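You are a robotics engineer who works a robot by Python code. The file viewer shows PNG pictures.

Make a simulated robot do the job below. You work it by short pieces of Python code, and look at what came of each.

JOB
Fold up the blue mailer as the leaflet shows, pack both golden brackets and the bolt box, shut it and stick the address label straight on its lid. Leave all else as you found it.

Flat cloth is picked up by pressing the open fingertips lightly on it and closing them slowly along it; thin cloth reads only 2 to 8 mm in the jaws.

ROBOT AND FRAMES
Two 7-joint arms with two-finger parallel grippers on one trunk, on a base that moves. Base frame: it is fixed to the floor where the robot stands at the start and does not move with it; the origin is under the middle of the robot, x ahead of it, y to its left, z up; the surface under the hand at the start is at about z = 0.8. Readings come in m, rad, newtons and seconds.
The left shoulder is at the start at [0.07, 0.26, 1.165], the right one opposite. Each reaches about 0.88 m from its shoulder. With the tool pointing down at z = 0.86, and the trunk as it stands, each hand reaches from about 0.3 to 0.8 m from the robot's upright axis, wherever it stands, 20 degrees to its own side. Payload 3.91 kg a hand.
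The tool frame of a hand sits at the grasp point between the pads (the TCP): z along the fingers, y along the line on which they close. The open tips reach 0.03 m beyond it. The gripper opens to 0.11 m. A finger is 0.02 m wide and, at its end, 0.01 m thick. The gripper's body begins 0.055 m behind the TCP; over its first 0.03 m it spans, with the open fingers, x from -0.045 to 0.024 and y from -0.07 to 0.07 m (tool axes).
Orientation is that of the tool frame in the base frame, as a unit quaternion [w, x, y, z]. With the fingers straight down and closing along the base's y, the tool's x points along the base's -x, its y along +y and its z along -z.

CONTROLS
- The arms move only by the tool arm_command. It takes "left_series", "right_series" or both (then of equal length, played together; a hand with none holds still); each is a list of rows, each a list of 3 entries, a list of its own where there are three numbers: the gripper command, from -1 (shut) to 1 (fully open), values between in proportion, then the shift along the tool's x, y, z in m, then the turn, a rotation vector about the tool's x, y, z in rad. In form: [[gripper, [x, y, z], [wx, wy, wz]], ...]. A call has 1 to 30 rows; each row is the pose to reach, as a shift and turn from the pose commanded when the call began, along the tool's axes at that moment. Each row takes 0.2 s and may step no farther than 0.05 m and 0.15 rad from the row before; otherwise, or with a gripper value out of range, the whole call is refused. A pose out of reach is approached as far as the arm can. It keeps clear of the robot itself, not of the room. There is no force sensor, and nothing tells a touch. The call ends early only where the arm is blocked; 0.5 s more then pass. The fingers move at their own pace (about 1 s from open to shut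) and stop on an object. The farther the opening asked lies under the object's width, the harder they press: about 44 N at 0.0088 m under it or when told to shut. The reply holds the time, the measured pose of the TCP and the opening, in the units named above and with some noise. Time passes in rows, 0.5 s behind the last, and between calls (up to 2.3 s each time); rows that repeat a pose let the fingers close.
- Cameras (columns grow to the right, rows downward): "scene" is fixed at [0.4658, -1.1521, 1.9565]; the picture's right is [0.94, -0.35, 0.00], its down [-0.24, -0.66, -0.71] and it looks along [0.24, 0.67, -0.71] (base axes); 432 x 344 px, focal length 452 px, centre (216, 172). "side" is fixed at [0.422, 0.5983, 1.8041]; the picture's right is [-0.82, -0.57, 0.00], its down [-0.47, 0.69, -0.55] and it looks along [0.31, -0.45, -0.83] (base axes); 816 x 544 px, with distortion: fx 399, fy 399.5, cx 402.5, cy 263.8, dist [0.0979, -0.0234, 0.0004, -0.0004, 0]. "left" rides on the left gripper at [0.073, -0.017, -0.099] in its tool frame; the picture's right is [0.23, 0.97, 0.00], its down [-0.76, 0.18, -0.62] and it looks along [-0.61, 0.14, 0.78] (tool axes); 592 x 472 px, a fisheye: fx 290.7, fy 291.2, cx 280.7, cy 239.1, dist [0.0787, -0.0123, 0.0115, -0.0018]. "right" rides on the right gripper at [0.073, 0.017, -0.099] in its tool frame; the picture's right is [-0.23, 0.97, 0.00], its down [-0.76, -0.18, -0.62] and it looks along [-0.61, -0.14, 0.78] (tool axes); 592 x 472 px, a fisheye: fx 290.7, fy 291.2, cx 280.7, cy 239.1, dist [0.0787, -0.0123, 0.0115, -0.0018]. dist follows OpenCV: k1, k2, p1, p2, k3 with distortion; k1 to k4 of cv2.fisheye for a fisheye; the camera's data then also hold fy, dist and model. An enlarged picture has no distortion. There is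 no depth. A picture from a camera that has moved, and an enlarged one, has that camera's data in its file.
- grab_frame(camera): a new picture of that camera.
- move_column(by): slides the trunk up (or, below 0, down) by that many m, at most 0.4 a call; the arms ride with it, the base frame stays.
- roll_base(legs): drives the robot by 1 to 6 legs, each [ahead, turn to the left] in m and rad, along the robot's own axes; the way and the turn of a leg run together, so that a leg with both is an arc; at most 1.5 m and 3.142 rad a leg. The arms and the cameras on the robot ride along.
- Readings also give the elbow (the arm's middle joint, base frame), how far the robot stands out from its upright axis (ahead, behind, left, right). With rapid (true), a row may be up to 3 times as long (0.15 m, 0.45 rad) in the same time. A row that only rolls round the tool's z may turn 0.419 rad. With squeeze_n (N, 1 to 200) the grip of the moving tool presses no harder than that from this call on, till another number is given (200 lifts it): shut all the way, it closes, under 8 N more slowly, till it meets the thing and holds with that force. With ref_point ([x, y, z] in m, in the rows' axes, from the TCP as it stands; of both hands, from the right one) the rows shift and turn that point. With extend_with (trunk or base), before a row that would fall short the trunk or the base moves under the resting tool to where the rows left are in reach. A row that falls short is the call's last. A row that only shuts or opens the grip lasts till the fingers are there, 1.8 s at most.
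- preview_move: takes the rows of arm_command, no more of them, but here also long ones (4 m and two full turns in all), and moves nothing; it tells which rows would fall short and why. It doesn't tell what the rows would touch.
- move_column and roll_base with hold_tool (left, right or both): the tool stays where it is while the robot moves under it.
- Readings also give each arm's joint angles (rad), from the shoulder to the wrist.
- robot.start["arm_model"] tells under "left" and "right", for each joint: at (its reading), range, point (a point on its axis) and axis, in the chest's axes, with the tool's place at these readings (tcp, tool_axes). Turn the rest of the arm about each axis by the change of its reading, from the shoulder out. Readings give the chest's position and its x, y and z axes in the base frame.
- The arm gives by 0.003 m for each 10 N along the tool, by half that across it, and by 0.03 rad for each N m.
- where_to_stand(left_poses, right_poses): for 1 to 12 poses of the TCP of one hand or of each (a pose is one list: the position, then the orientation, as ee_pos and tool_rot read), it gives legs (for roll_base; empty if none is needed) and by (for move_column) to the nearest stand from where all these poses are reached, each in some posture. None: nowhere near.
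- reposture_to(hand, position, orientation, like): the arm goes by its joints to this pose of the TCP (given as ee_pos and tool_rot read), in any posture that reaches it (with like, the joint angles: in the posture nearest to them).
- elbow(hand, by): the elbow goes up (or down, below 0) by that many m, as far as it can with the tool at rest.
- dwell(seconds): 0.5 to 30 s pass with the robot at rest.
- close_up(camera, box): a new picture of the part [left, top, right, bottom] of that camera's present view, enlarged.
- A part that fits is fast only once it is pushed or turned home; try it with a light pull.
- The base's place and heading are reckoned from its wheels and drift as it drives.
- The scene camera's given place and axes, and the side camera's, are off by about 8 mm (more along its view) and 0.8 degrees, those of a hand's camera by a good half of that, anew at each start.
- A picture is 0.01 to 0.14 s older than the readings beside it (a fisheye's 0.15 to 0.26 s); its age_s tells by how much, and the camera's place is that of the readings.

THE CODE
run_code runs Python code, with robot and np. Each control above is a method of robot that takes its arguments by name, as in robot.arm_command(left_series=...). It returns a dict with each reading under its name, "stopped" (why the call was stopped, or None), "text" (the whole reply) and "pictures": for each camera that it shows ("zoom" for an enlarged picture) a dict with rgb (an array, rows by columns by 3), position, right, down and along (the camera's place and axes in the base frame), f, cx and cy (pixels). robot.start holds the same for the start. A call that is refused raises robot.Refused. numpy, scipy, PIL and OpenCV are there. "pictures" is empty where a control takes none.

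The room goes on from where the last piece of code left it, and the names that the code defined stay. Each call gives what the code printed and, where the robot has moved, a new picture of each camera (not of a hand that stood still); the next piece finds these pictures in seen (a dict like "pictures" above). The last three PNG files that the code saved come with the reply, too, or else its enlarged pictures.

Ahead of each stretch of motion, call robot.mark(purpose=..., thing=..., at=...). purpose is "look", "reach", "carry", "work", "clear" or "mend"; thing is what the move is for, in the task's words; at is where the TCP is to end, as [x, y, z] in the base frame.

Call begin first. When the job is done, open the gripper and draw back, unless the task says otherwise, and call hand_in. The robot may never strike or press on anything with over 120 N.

Request:
begin()

```text
The code runs in /workdir/runs/start0.
time_s: 0.0
left_ee_pos: [0.4119, 0.4812, 1.0092]
left_tool_rot: [-0.001, 0.0, 1.0, 0.0]
left_gripper_width: 0.1099
left_joint angles: [-0.457, 2.199, 0.297, 2.04, -1.094, 0.384, 2.374]
left_elbow: [0.1972, 0.5627, 1.3587]
right_ee_pos: [0.4559, -0.0207, 1.0928]
right_tool_rot: [0.0, -0.001, 1.0, 0.001]
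right_gripper_width: 0.11
right_joint angles: [2.215, 0.065, -1.799, 1.749, -1.267, 0.6, -3.011]
right_elbow: [0.3778, -0.255, 1.3888]
trunk travel left (down, up): [-0.675, 0.265]
robot x, y, heading: [-0.0013, -0.0012, -0.001]
stands out: [0.503, 0.284, 0.645, 0.326]
chest position: [-0.0002, -0.0004, 1.1651]
chest axes: [[1.0, 0.0, -0.0002], [0.0, 1.0, -0.0002], [0.0002, 0.0002, 1.0]]
at 0 s; pictures: scene, right, left, side
```

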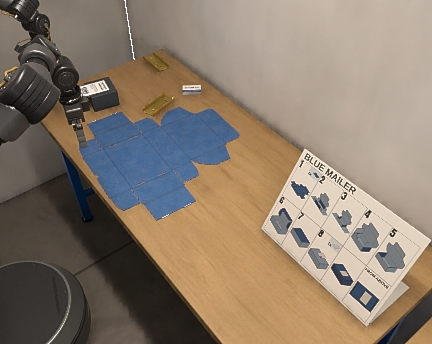

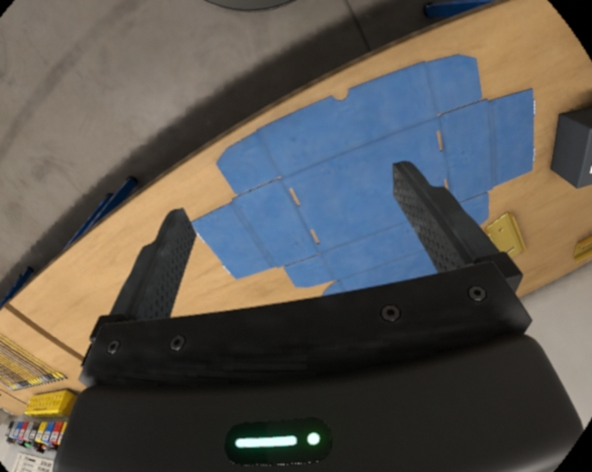

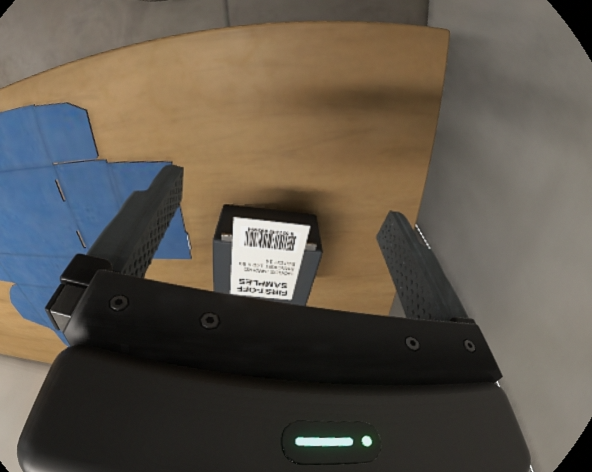

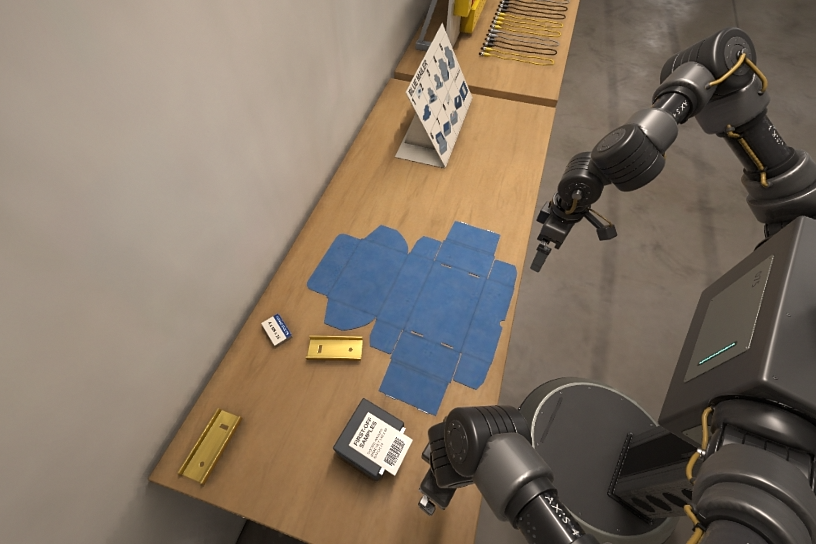

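```python
import cv2
from PIL import Image
def save(p,name,scale=1):
    im=Image.fromarray(p['rgb'] if isinstance(p,dict) else p)
    if scale!=1: im=im.resize((int(im.width*scale),int(im.height*scale)),Image.LANCZOS)
    im.save(name)
print(robot.start.keys())
for k,v in robot.start['pictures'].items():
    print(k,{a:(b if a!='rgb' else b.shape) for a,b in v.items()})
r=robot.close_up(camera='scene',box=[255,140,432,330])
z=r['pictures']['zoom'];print(z['rgb'].shape); save(z,'a.png')
print(robot.start['arm_model'])
print(r['text'])
```

```text
dict_keys(['stopped', 'text', 'time_s', 'left_ee_pos', 'left_tool_rot', 'left_gripper_width', 'left_joint angles', 'left_elbow', 'right_ee_pos', 'right_tool_rot', 'right_gripper_width', 'right_joint angles', 'right_elbow', 'trunk travel left (down, up)', 'robot x, y, heading', 'stands out', 'chest position', 'chest axes', 'pictures', 'arm_model'])
scene {'position': array([ 0.4658, -1.1521,  1.9565]), 'right': array([ 0.9385, -0.3453,  0.    ]), 'down': array([-0.2435, -0.6619, -0.709 ]), 'along': array([ 0.2448,  0.6654, -0.7052]), 'f': 452.0, 'cx': 216.0, 'cy': 172.0, 'age_s': 0.115, 'rgb': (344, 432, 3)}
right {'position': array([ 0.383 , -0.0029,  1.1929]), 'right': array([2.267e-01, 9.740e-01, 1.000e-04]), 'down': array([ 0.7617, -0.1772,  0.6232]), 'along': array([ 0.607 , -0.1412, -0.782 ]), 'f': 290.7, 'cx': 280.7, 'cy': 239.1, 'fy': 291.2, 'dist': array([ 0.0787, -0.0123,  0.0115, -0.0018]), 'model': 'fisheye', 'age_s': 0.178, 'rgb': (472, 592, 3)}
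left {'position': array([0.3402, 0.4648, 1.1068]), 'right': array([-2.261e-01,  9.741e-01, -3.000e-04]), 'down': array([0.7608, 0.1768, 0.6245]), 'along': array([ 0.6084,  0.141 , -0.7811]), 'f': 290.7, 'cx': 280.7, 'cy': 239.1, 'fy': 291.2, 'dist': array([ 0.0787, -0.0123,  0.0115, -0.0018]), 'model': 'fisheye', 'age_s': 0.216, 'rgb': (472, 592, 3)}
side {'position': array([0.422 , 0.5983, 1.8041]), 'right': array([-0.8222, -0.5692,  0.    ]), 'down': array([-0.475 ,  0.6862, -0.5509]), 'along': array([ 0.3136, -0.453 , -0.8346]), 'f': 399.0, 'cx': 402.5, 'cy': 263.8, 'fy': 399.5, 'dist': array([ 0.0979, -0.0234,  0.0004, -0.0004,  0.    ]), 'model': 'radial', 'age_s': 0.091, 'rgb': (544, 816, 3)}
(344, 432, 3)
{'left': {'at': [-0.4571, 2.19842, 0.29671, 2.03994, -1.09432, 0.38467, 2.3733], 'range': [[-1.15192, 2.96706], [-0.40143, 2.56563], [-2.56563, 2.56563], [0.03491, 2.51327], [-1.46608, 1.46608], [-2.00713, 2.00713], [-3.00197, 3.00197]], 'point': [[0.0698, 0.1875, 0.0001], [0.0698, 0.2599, 0.0001], [0.0992, 0.3518, 0.06], [0.1977, 0.5608, 0.1931], [0.3905, 0.4603, 0.1061], [0.4114, 0.4806, 0.0343], [0.4114, 0.4806, -0.0207]], 'axis': [[0.0, -1.0, -0.0002], [0.8974, 0.0001, -0.4412], [-0.2591, -0.8093, -0.5272], [-0.079, 0.5618, -0.8235], [-0.6663, -0.6442, -0.3755], [-0.6951, 0.7189, 0.0001], [-0.0002, -0.0003, 1.0]], 'slides': [False, False, False, False, False, False, False], 'tcp': [0.4114, 0.4806, -0.1557], 'tool_axes': [[-1.0, -0.0002, -0.0002], [-0.0002, 1.0, 0.0003], [0.0002, 0.0003, -1.0]]}, 'right': {'at': [2.21517, 0.06475, -1.79961, 1.74882, -1.26624, 0.59987, -3.00999], 'range': [[-1.15192, 2.96706], [-0.40143, 2.56563], [-2.56563, 2.56563], [0.03491, 2.51327], [-1.46608, 1.46608], [-2.00713, 2.00713], [-3.00197, 3.00197]], 'point': [[0.0698, -0.188,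 0.0], [0.0698, -0.2604, 0.0], [0.1604, -0.2678, 0.0681], [0.3775, -0.2548, 0.2225], [0.4127, -0.0268, 0.1826], [0.4561, -0.021, 0.1186], [0.4561, -0.021, 0.0636]], 'axis': [[0.0, -1.0, -0.0002], [0.6009, 0.0002, -0.7994], [0.7977, -0.0649, 0.5996], [-0.5734, 0.2262, 0.7874], [0.8181, 0.1083, 0.5647], [-0.1314, 0.9913, 0.0003], [0.0002, 0.0003, -1.0]], 'slides': [False, False, False, False, False, False, False], 'tcp': [0.4561, -0.021, -0.0714], 'tool_axes': [[-1.0, -0.0002, -0.0002], [-0.0002, 1.0, 0.0003], [0.0002, 0.0003, -1.0]]}}
1.81 times; it has an f, cx and cy of its own
at 0 s; pictures: a.png
```

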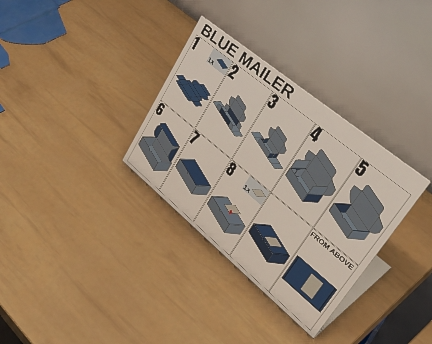

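```python
def zoom(cam,box):
    r=robot.close_up(camera=cam,box=box); return r['pictures']['zoom']
def tile(ims,cols):
    h=max(i.shape[0] for i in ims);w=max(i.shape[1] for i in ims)
    rows=(len(ims)+cols-1)//cols
    o=np.zeros((rows*h,cols*w,3),np.uint8)
    for k,i in enumerate(ims): o[k//cols*h:k//cols*h+i.shape[0],k%cols*w:k%cols*w+i.shape[1]]=i
    return o
cs=[(303,184),(323,198),(343,215),(366,236),(393,256),(281,220),(300,237),(320,256),(343,274),(365,295)]
ims=[]
for c in cs:
    z=zoom('scene',[c[0]-27,c[1]-24,c[0]+27,c[1]+19]); ims.append(z['rgb'])
print(z['f'])
save(tile(ims[:4],2),'a.png',1.6);save(tile(ims[4:8],2),'b.png',1.6);save(tile(ims[8:],2),'c.png',1.6)
```

```text
3615.7
at 0 s; pictures: a.png, b.png, c.png
```

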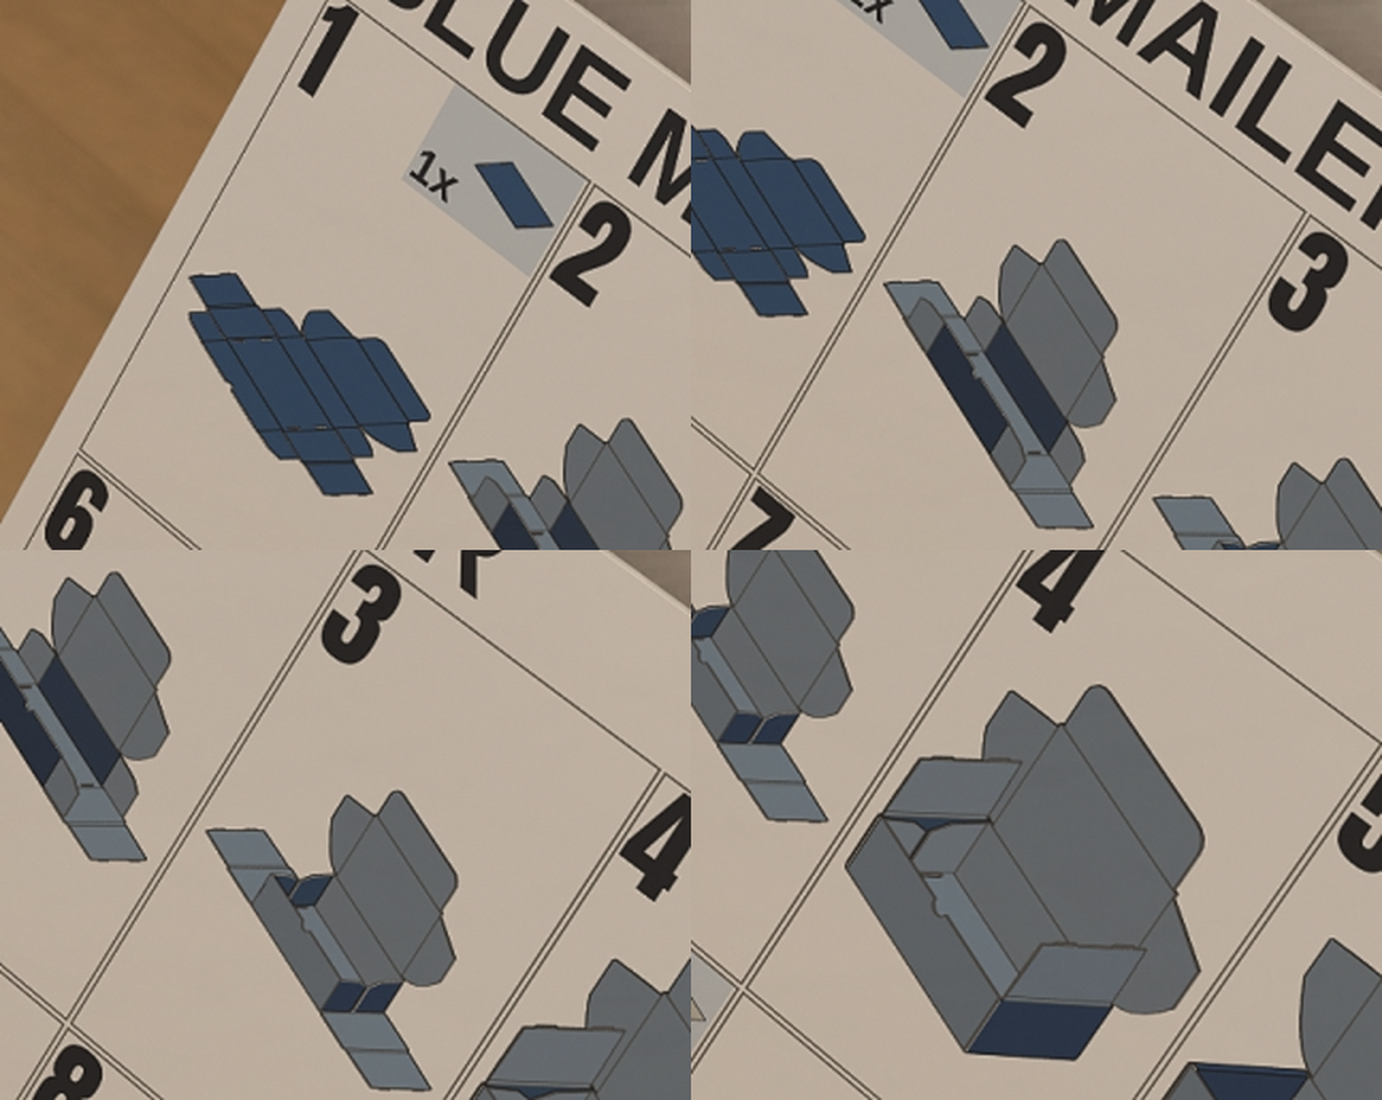

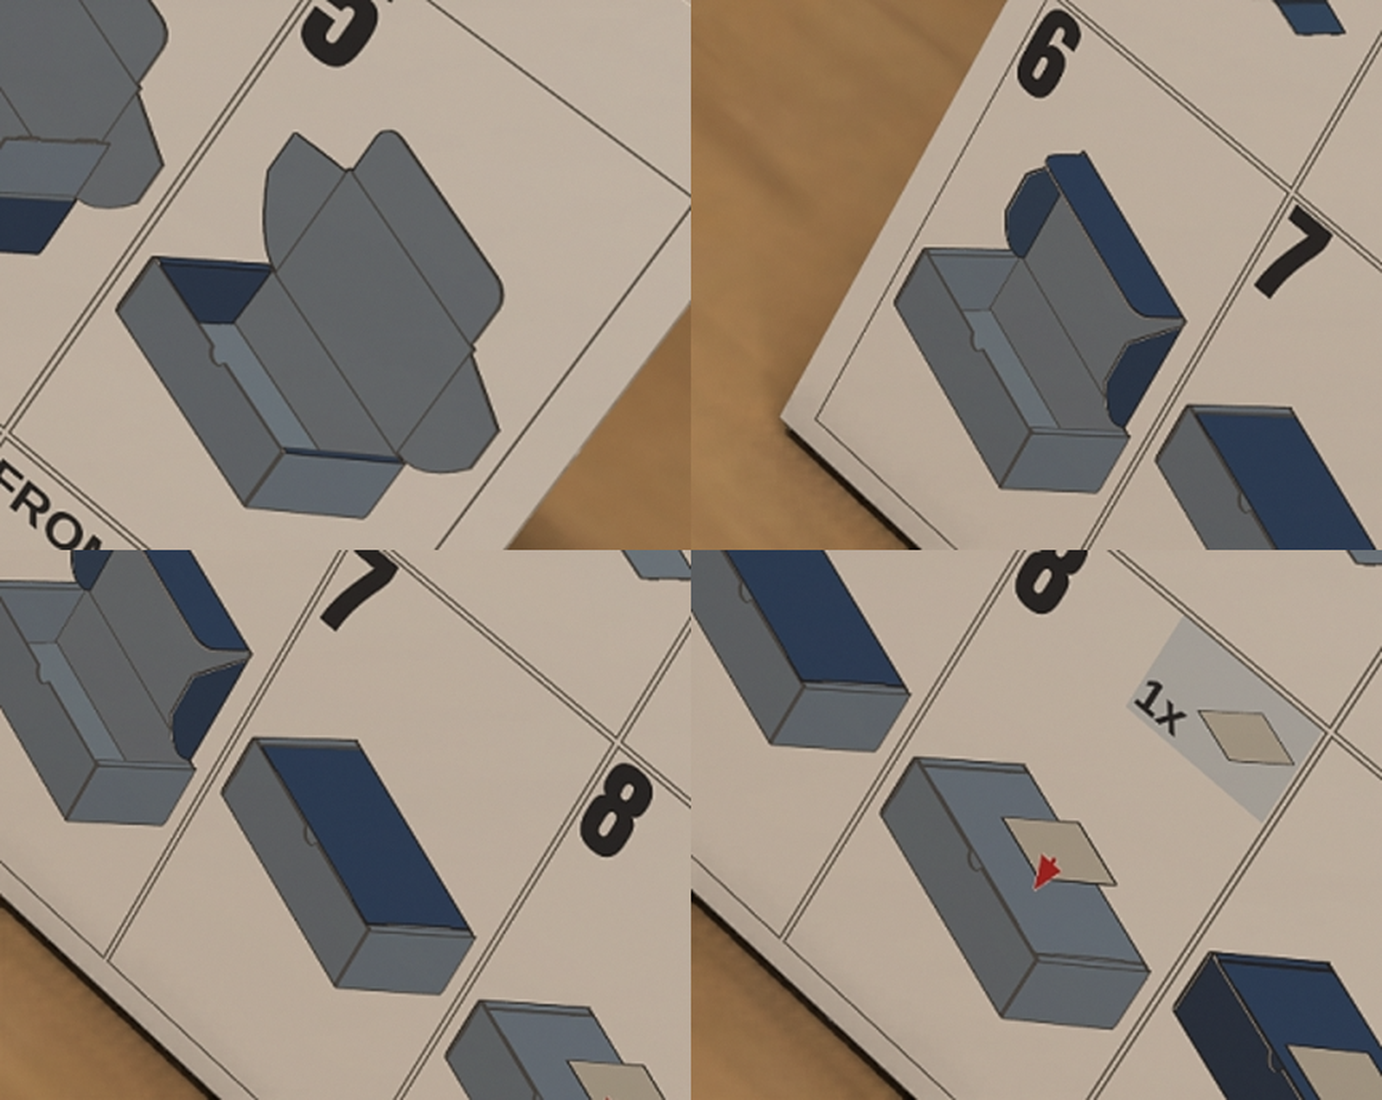

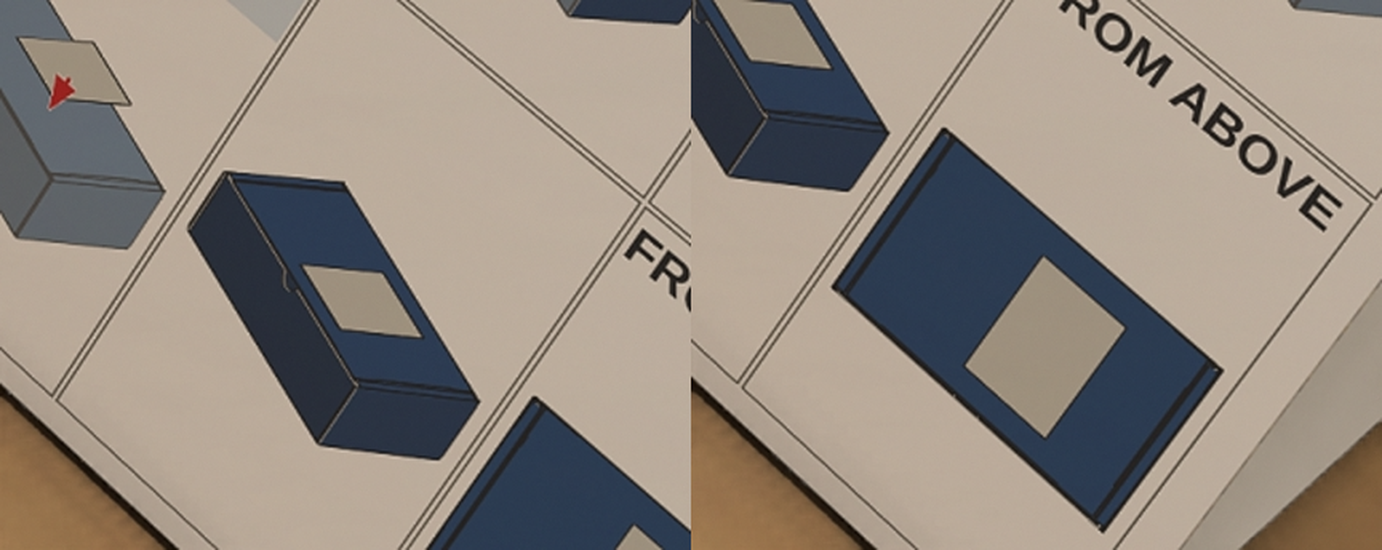

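```python
from scipy.spatial.transform import Rotation as Rot
def camR(p): 
    R=np.array([p['right'],p['down'],p['along']],float)
    u,s,vt=np.linalg.svd(R); return u@vt
def proj(p,X):
    X=np.asarray(X,float); sh=X.shape[:-1]; X=X.reshape(-1,3)
    c=(X-np.array(p['position']))@camR(p).T
    f=p['f'];fy=p.get('fy',f); m=p.get('model')
    if m=='fisheye':
        r=np.hypot(c[:,0],c[:,1])+1e-12; th=np.arctan2(r,c[:,2]);k=p['dist']
        td=th*(1+k[0]*th**2+k[1]*th**4+k[2]*th**6+k[3]*th**8)
        x=c[:,0]/r*td;y=c[:,1]/r*td
    else:
        x=c[:,0]/c[:,2];y=c[:,1]/c[:,2]
        if m=='radial':
            k1,k2,p1,p2,k3=p['dist'];r2=x*x+y*y;g=1+k1*r2+k2*r2**2+k3*r2**3
            x,y=x*g+2*p1*x*y+p2*(r2+2*x*x), y*g+p1*(r2+2*y*y)+2*p2*x*y
    return np.stack([f*x+p['cx'],fy*y+p['cy']],-1).reshape(sh+(2,))
def ray(p,uv):
    uv=np.asarray(uv,float).reshape(-1,2);f=p['f'];fy=p.get('fy',f);m=p.get('model')
    x=(uv[:,0]-p['cx'])/f;y=(uv[:,1]-p['cy'])/fy
    if m=='fisheye':
        td=np.hypot(x,y)+1e-12;th=td.copy();k=p['dist']
        for _ in range(30): th=td/(1+k[0]*th**2+k[1]*th**4+k[2]*th**6+k[3]*th**8)
        d=np.stack([x/td*np.sin(th),y/td*np.sin(th),np.cos(th)],-1)
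    else:
        if m=='radial':
            k1,k2,p1,p2,k3=p['dist'];x0,y0=x.copy(),y.copy()
            for _ in range(30):
                r2=x*x+y*y;g=1+k1*r2+k2*r2**2+k3*r2**3
                x,y=(x0-2*p1*x*y-p2*(r2+2*x*x))/g,(y0-p1*(r2+2*y*y)-2*p2*x*y)/g
        d=np.stack([x,y,np.ones_like(x)],-1); d/=np.linalg.norm(d,axis=1)[:,None]
    return d@camR(p)
def onz(p,uv,z):
    d=ray(p,uv);o=np.array(p['position']);return (o+d*((z-o[2])/d[:,2])[:,None]).squeeze()
def ortho(p,x0,x1,y0,y1,z,res=0.001):
    # up = +x, left=+y
    xs=np.arange(x1,x0,-res);ys=np.arange(y1,y0,-res)
    X,Y=np.meshgrid(xs,ys,indexing='ij');P=np.stack([X,Y,np.full_like(X,z)],-1)
    uv=proj(p,P).astype(np.float32)
    return cv2.remap(p['rgb'],uv[...,0]-0.5*0,uv[...,1]-0.5*0,cv2.INTER_CUBIC)
def grid(im,x0,x1,y0,y1,res,step=0.05):
    im=im.copy()
    for x in np.arange(np.ceil(x0/step)*step,x1,step):
        r=int(round((x1-x)/res));cv2.line(im,(0,r),(12,r),(255,0,0),1);cv2.putText(im,'%.2f'%x,(14,r+4),0,0.4,(255,255,255),1)
        for y in np.arange(np.ceil(y0/step)*step,y1,step):
            c=int(round((y1-y)/res));cv2.drawMarker(im,(c,r),(255,0,0),cv2.MARKER_CROSS,5,1)
    for y in np.arange(np.ceil(y0/step)*step,y1,step):
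        c=int(round((y1-y)/res));cv2.putText(im,'%.2f'%y,(c-14,12),0,0.4,(255,255,255),1)
    return im
S0=robot.start['pictures']
zs=zoom('side',[270,200,560,440]); print({a:b for a,b in zs.items() if a!='rgb'},zs['rgb'].shape)
zc=zoom('scene',[70,90,250,230])
save(zs,'a.png',1.5)
B=(0.35,1.0,-0.25,0.45)
save(grid(ortho(zs,*B,0.8,0.0007),*B,0.0007),'b.png')
save(grid(ortho(zc,*B,0.8,0.0007),*B,0.0007),'c.png')
```

```text
{'position': array([0.422 , 0.5983, 1.8041]), 'right': array([-0.8222, -0.5692,  0.    ]), 'down': array([-0.475 ,  0.6862, -0.5509]), 'along': array([ 0.3136, -0.453 , -0.8346]), 'f': 914.6, 'cx': 380.1, 'cy': 145.5, 'age_s': 0.091} (542, 816, 3)
at 0 s; pictures: a.png, b.png, c.png
```

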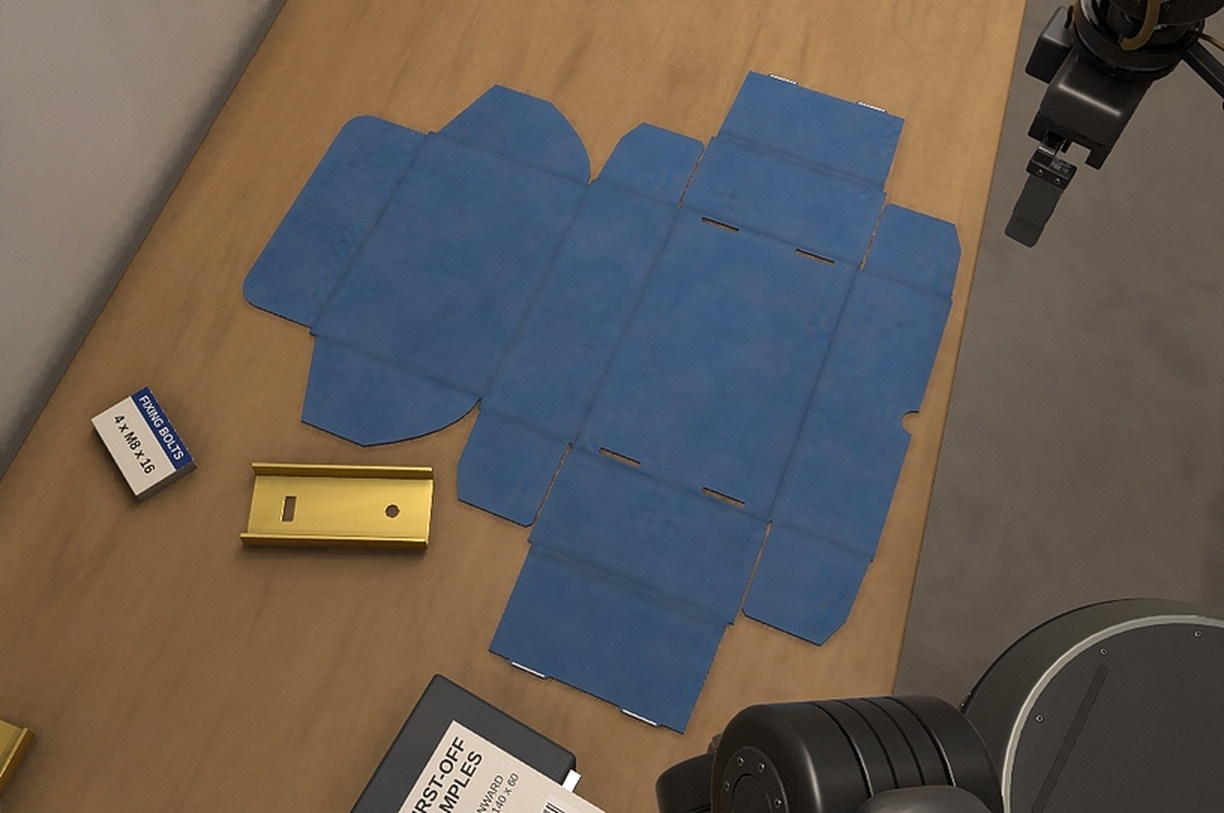

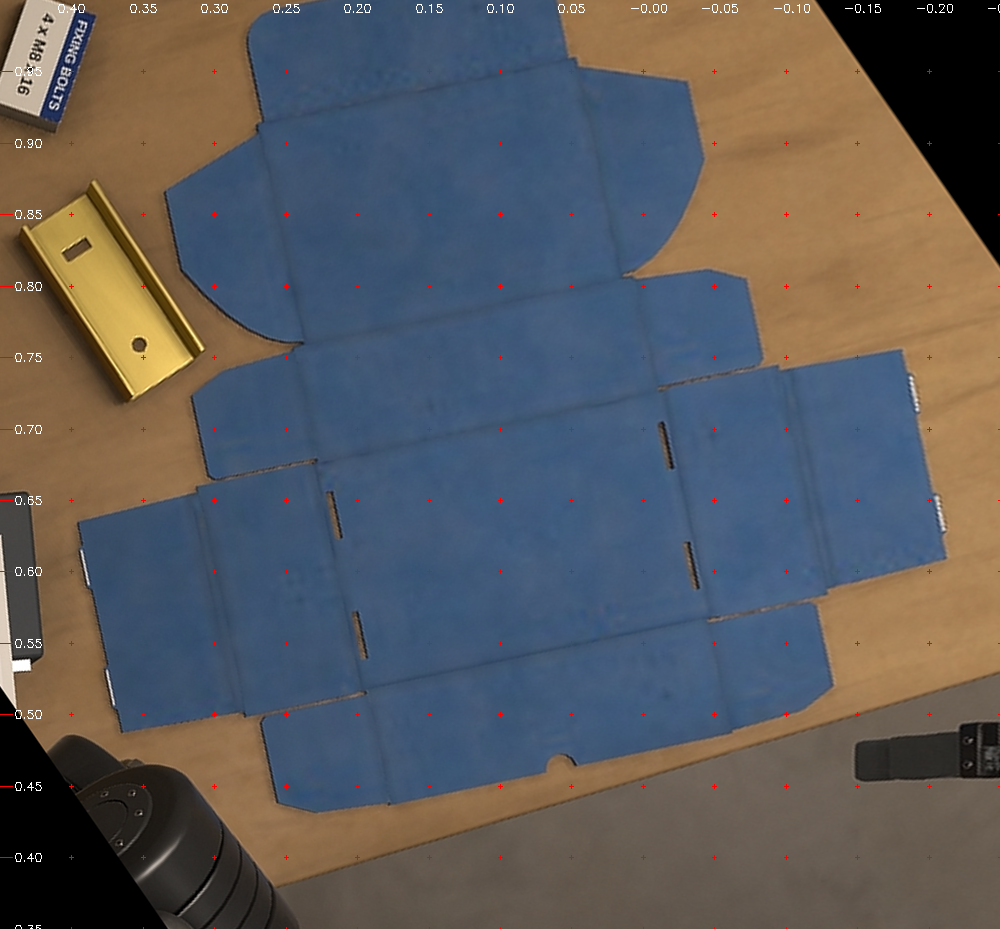

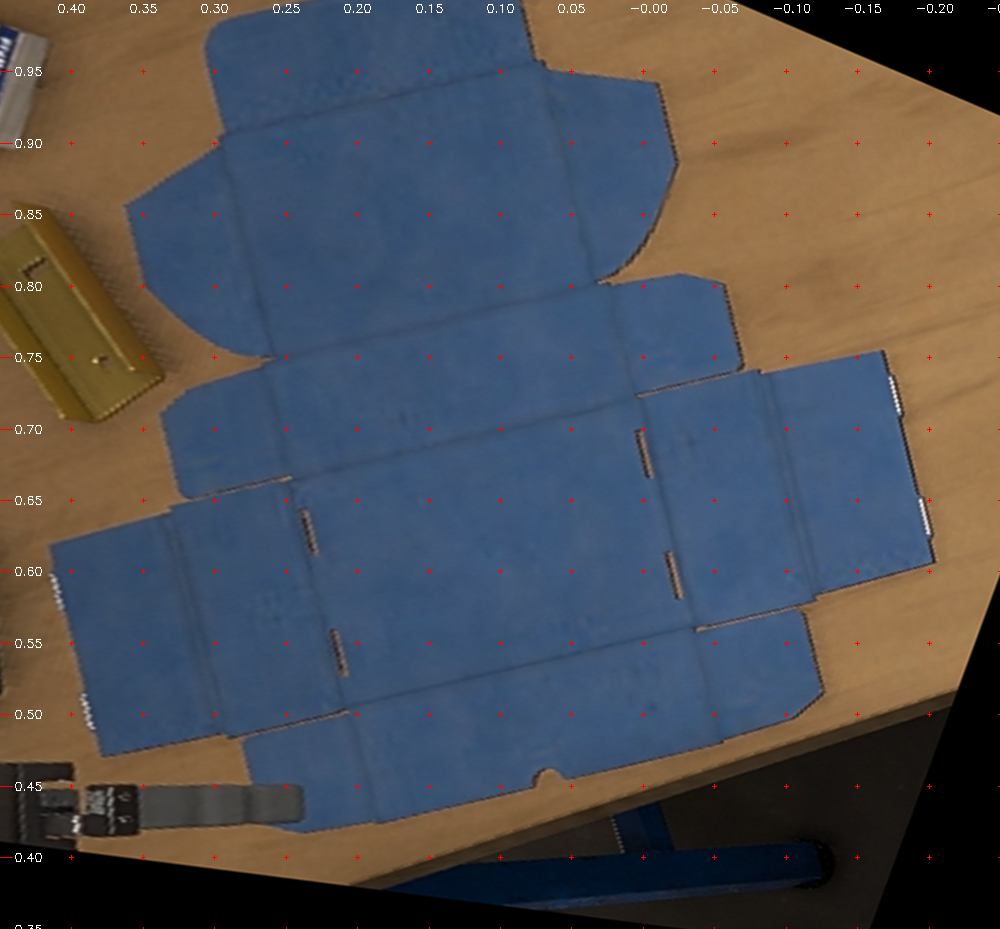

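```python
zs1=zoom('side',[296,210,432,335]); zs2=zoom('side',[400,210,536,320]); zs3=zoom('side',[360,310,510,425])
save(zs1,'a.png',1.5);save(zs2,'b.png',1.5);save(zs3,'c.png',1.5)
print([(z['f'],z['cx'],z['cy']) for z in (zs1,zs2,zs3)])
```

```text
[(1736.5, 574.0, 233.3), (1971.5, 87.5, 264.9), (1917.1, 253.5, -219.9)]
at 0 s; pictures: a.png, b.png, c.png
```

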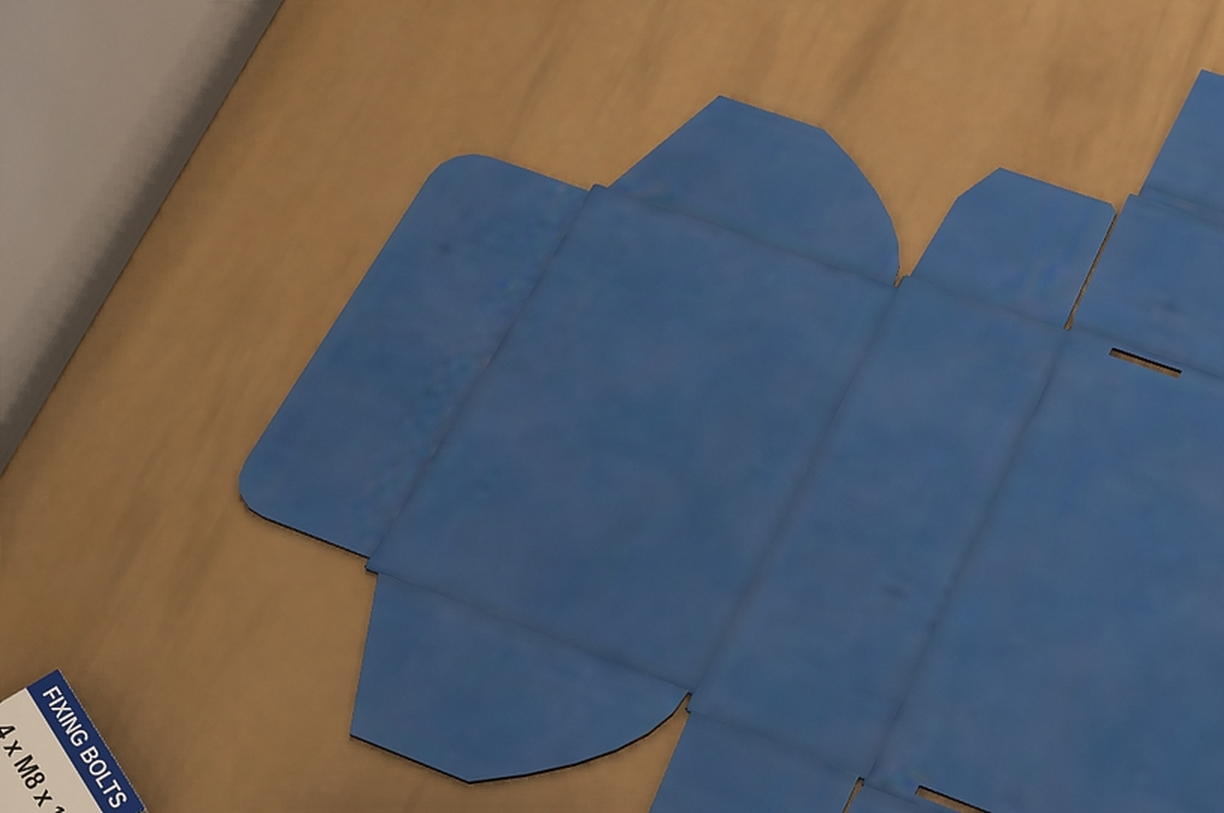

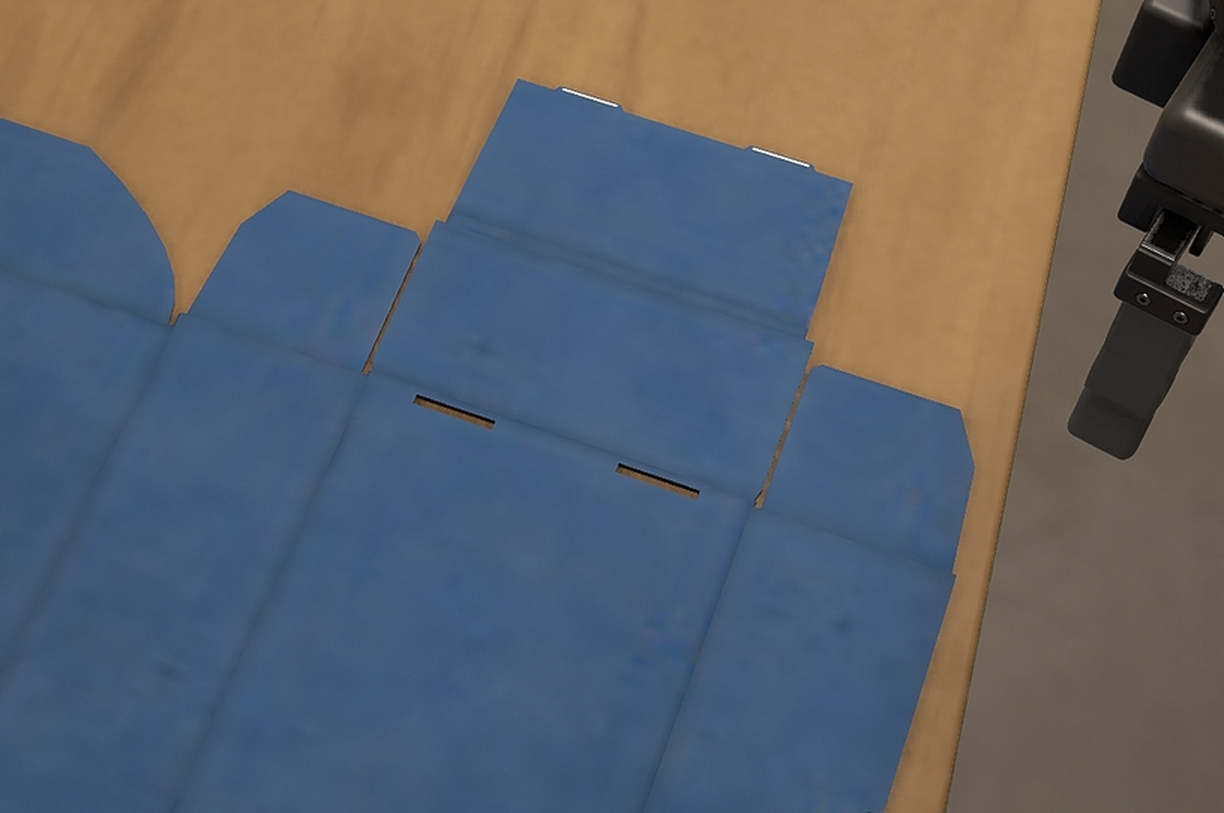

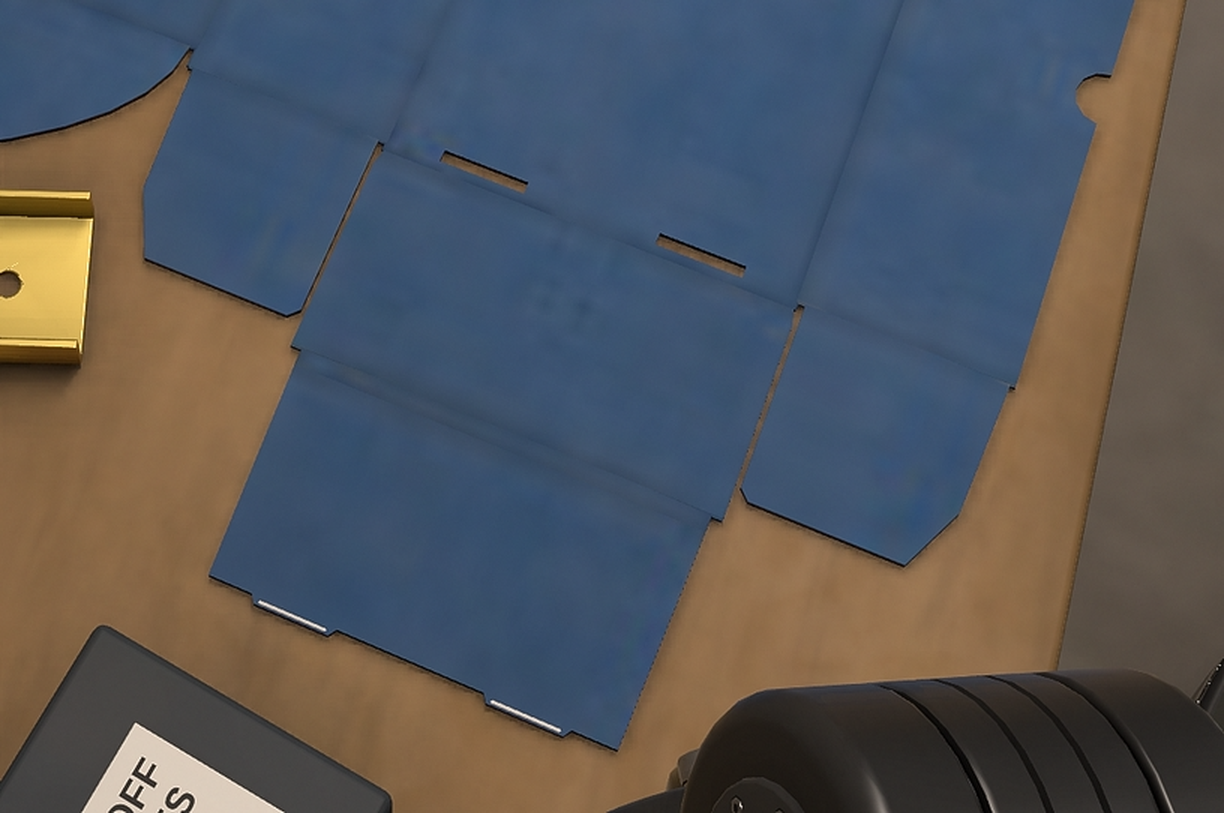

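```python
zr1=zoom('right',[180,80,400,310]); zr2=zoom('right',[360,30,560,240]); zl1=zoom('left',[0,90,340,330])
save(zr1,'a.png',1.8);save(zr2,'b.png',1.8);save(zl1,'c.png',1.8)
print([{a:b for a,b in z.items() if a!='rgb'} for z in (zr1,zr2,zl1)])
```

```text
[{'position': array([ 0.383 , -0.0029,  1.1929]), 'right': array([2.267e-01, 9.740e-01, 1.000e-04]), 'down': array([ 0.7617, -0.1772,  0.6232]), 'along': array([ 0.607 , -0.1412, -0.782 ]), 'f': 671.9, 'cx': 269.4, 'cy': 418.0, 'age_s': 0.178}, {'position': array([ 0.383 , -0.0029,  1.1929]), 'right': array([2.267e-01, 9.740e-01, 1.000e-04]), 'down': array([ 0.7617, -0.1772,  0.6232]), 'along': array([ 0.607 , -0.1412, -0.782 ]), 'f': 460.7, 'cx': -128.2, 'cy': 563.9, 'age_s': 0.178}, {'position': array([0.3402, 0.4648, 1.1068]), 'right': array([-2.261e-01,  9.741e-01, -3.000e-04]), 'down': array([0.7608, 0.1768, 0.6245]), 'along': array([ 0.6084,  0.141 , -0.7811]), 'f': 361.1, 'cx': 511.8, 'cy': 353.9, 'age_s': 0.216}]
at 0 s; pictures: a.png, b.png, c.png
```

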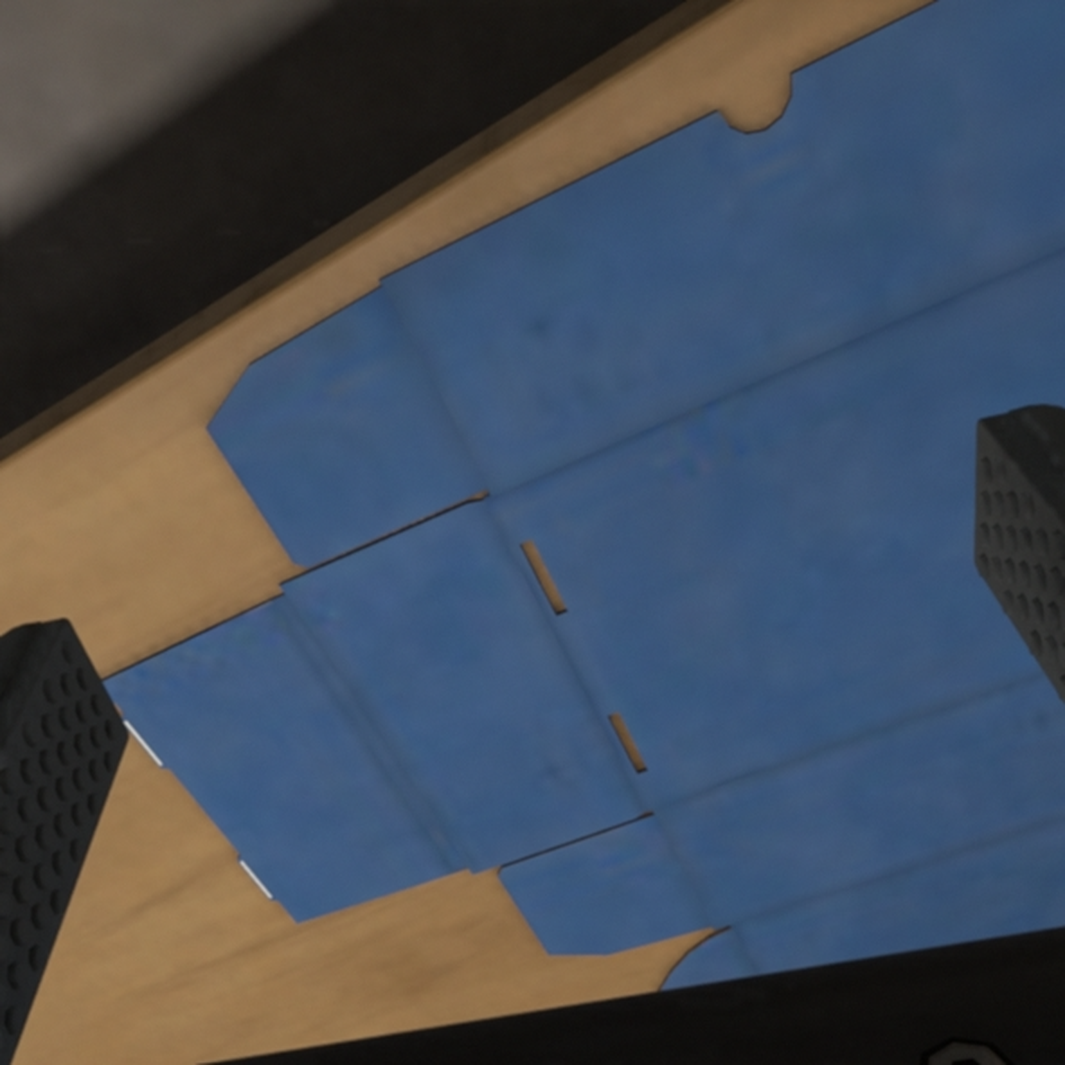

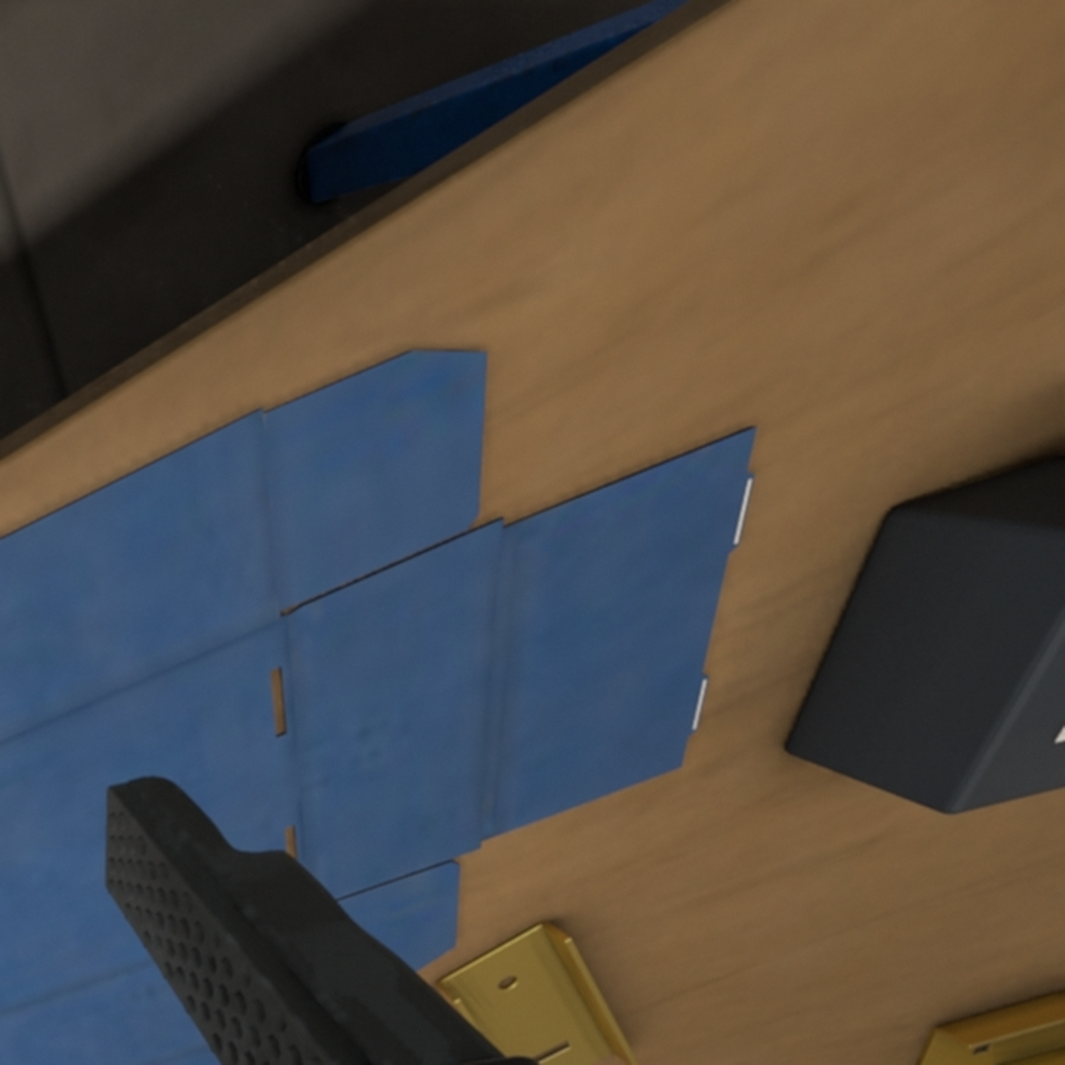

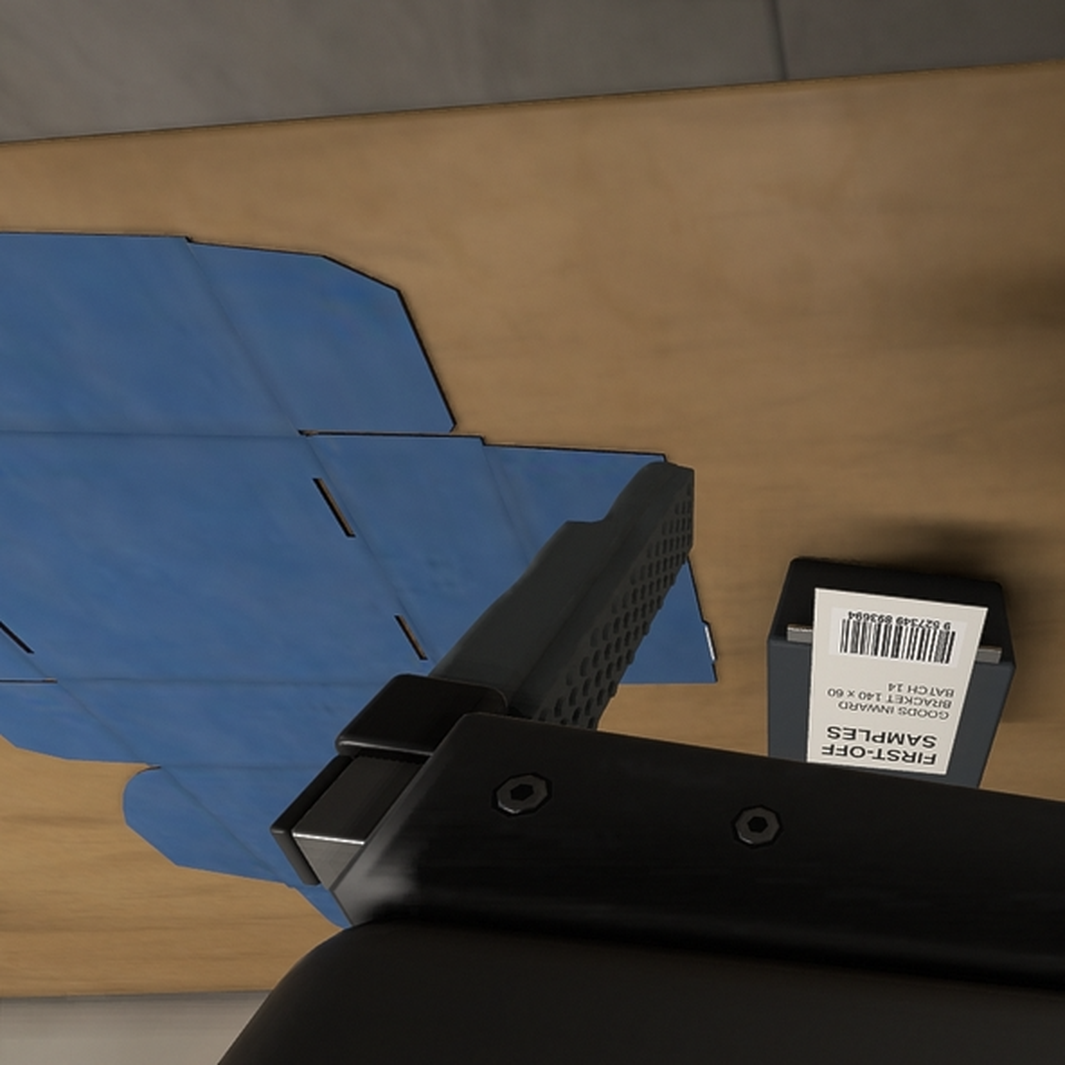

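```python
zc1=zoom('scene',[110,160,205,228]); zc2=zoom('scene',[72,105,167,180]); zc3=zoom('scene',[150,100,245,175])
save(zc1,'a.png',2.5);save(zc2,'b.png',2.5);save(zc3,'c.png',2.5)
print([(z['f'],z['cx'],z['cy']) for z in (zc1,zc2,zc3)])
```

```text
[(2055.2, 482.0, 72.0), (2055.2, 654.8, 306.1), (2055.2, 300.1, 328.9)]
at 0 s; pictures: a.png, b.png, c.png
```

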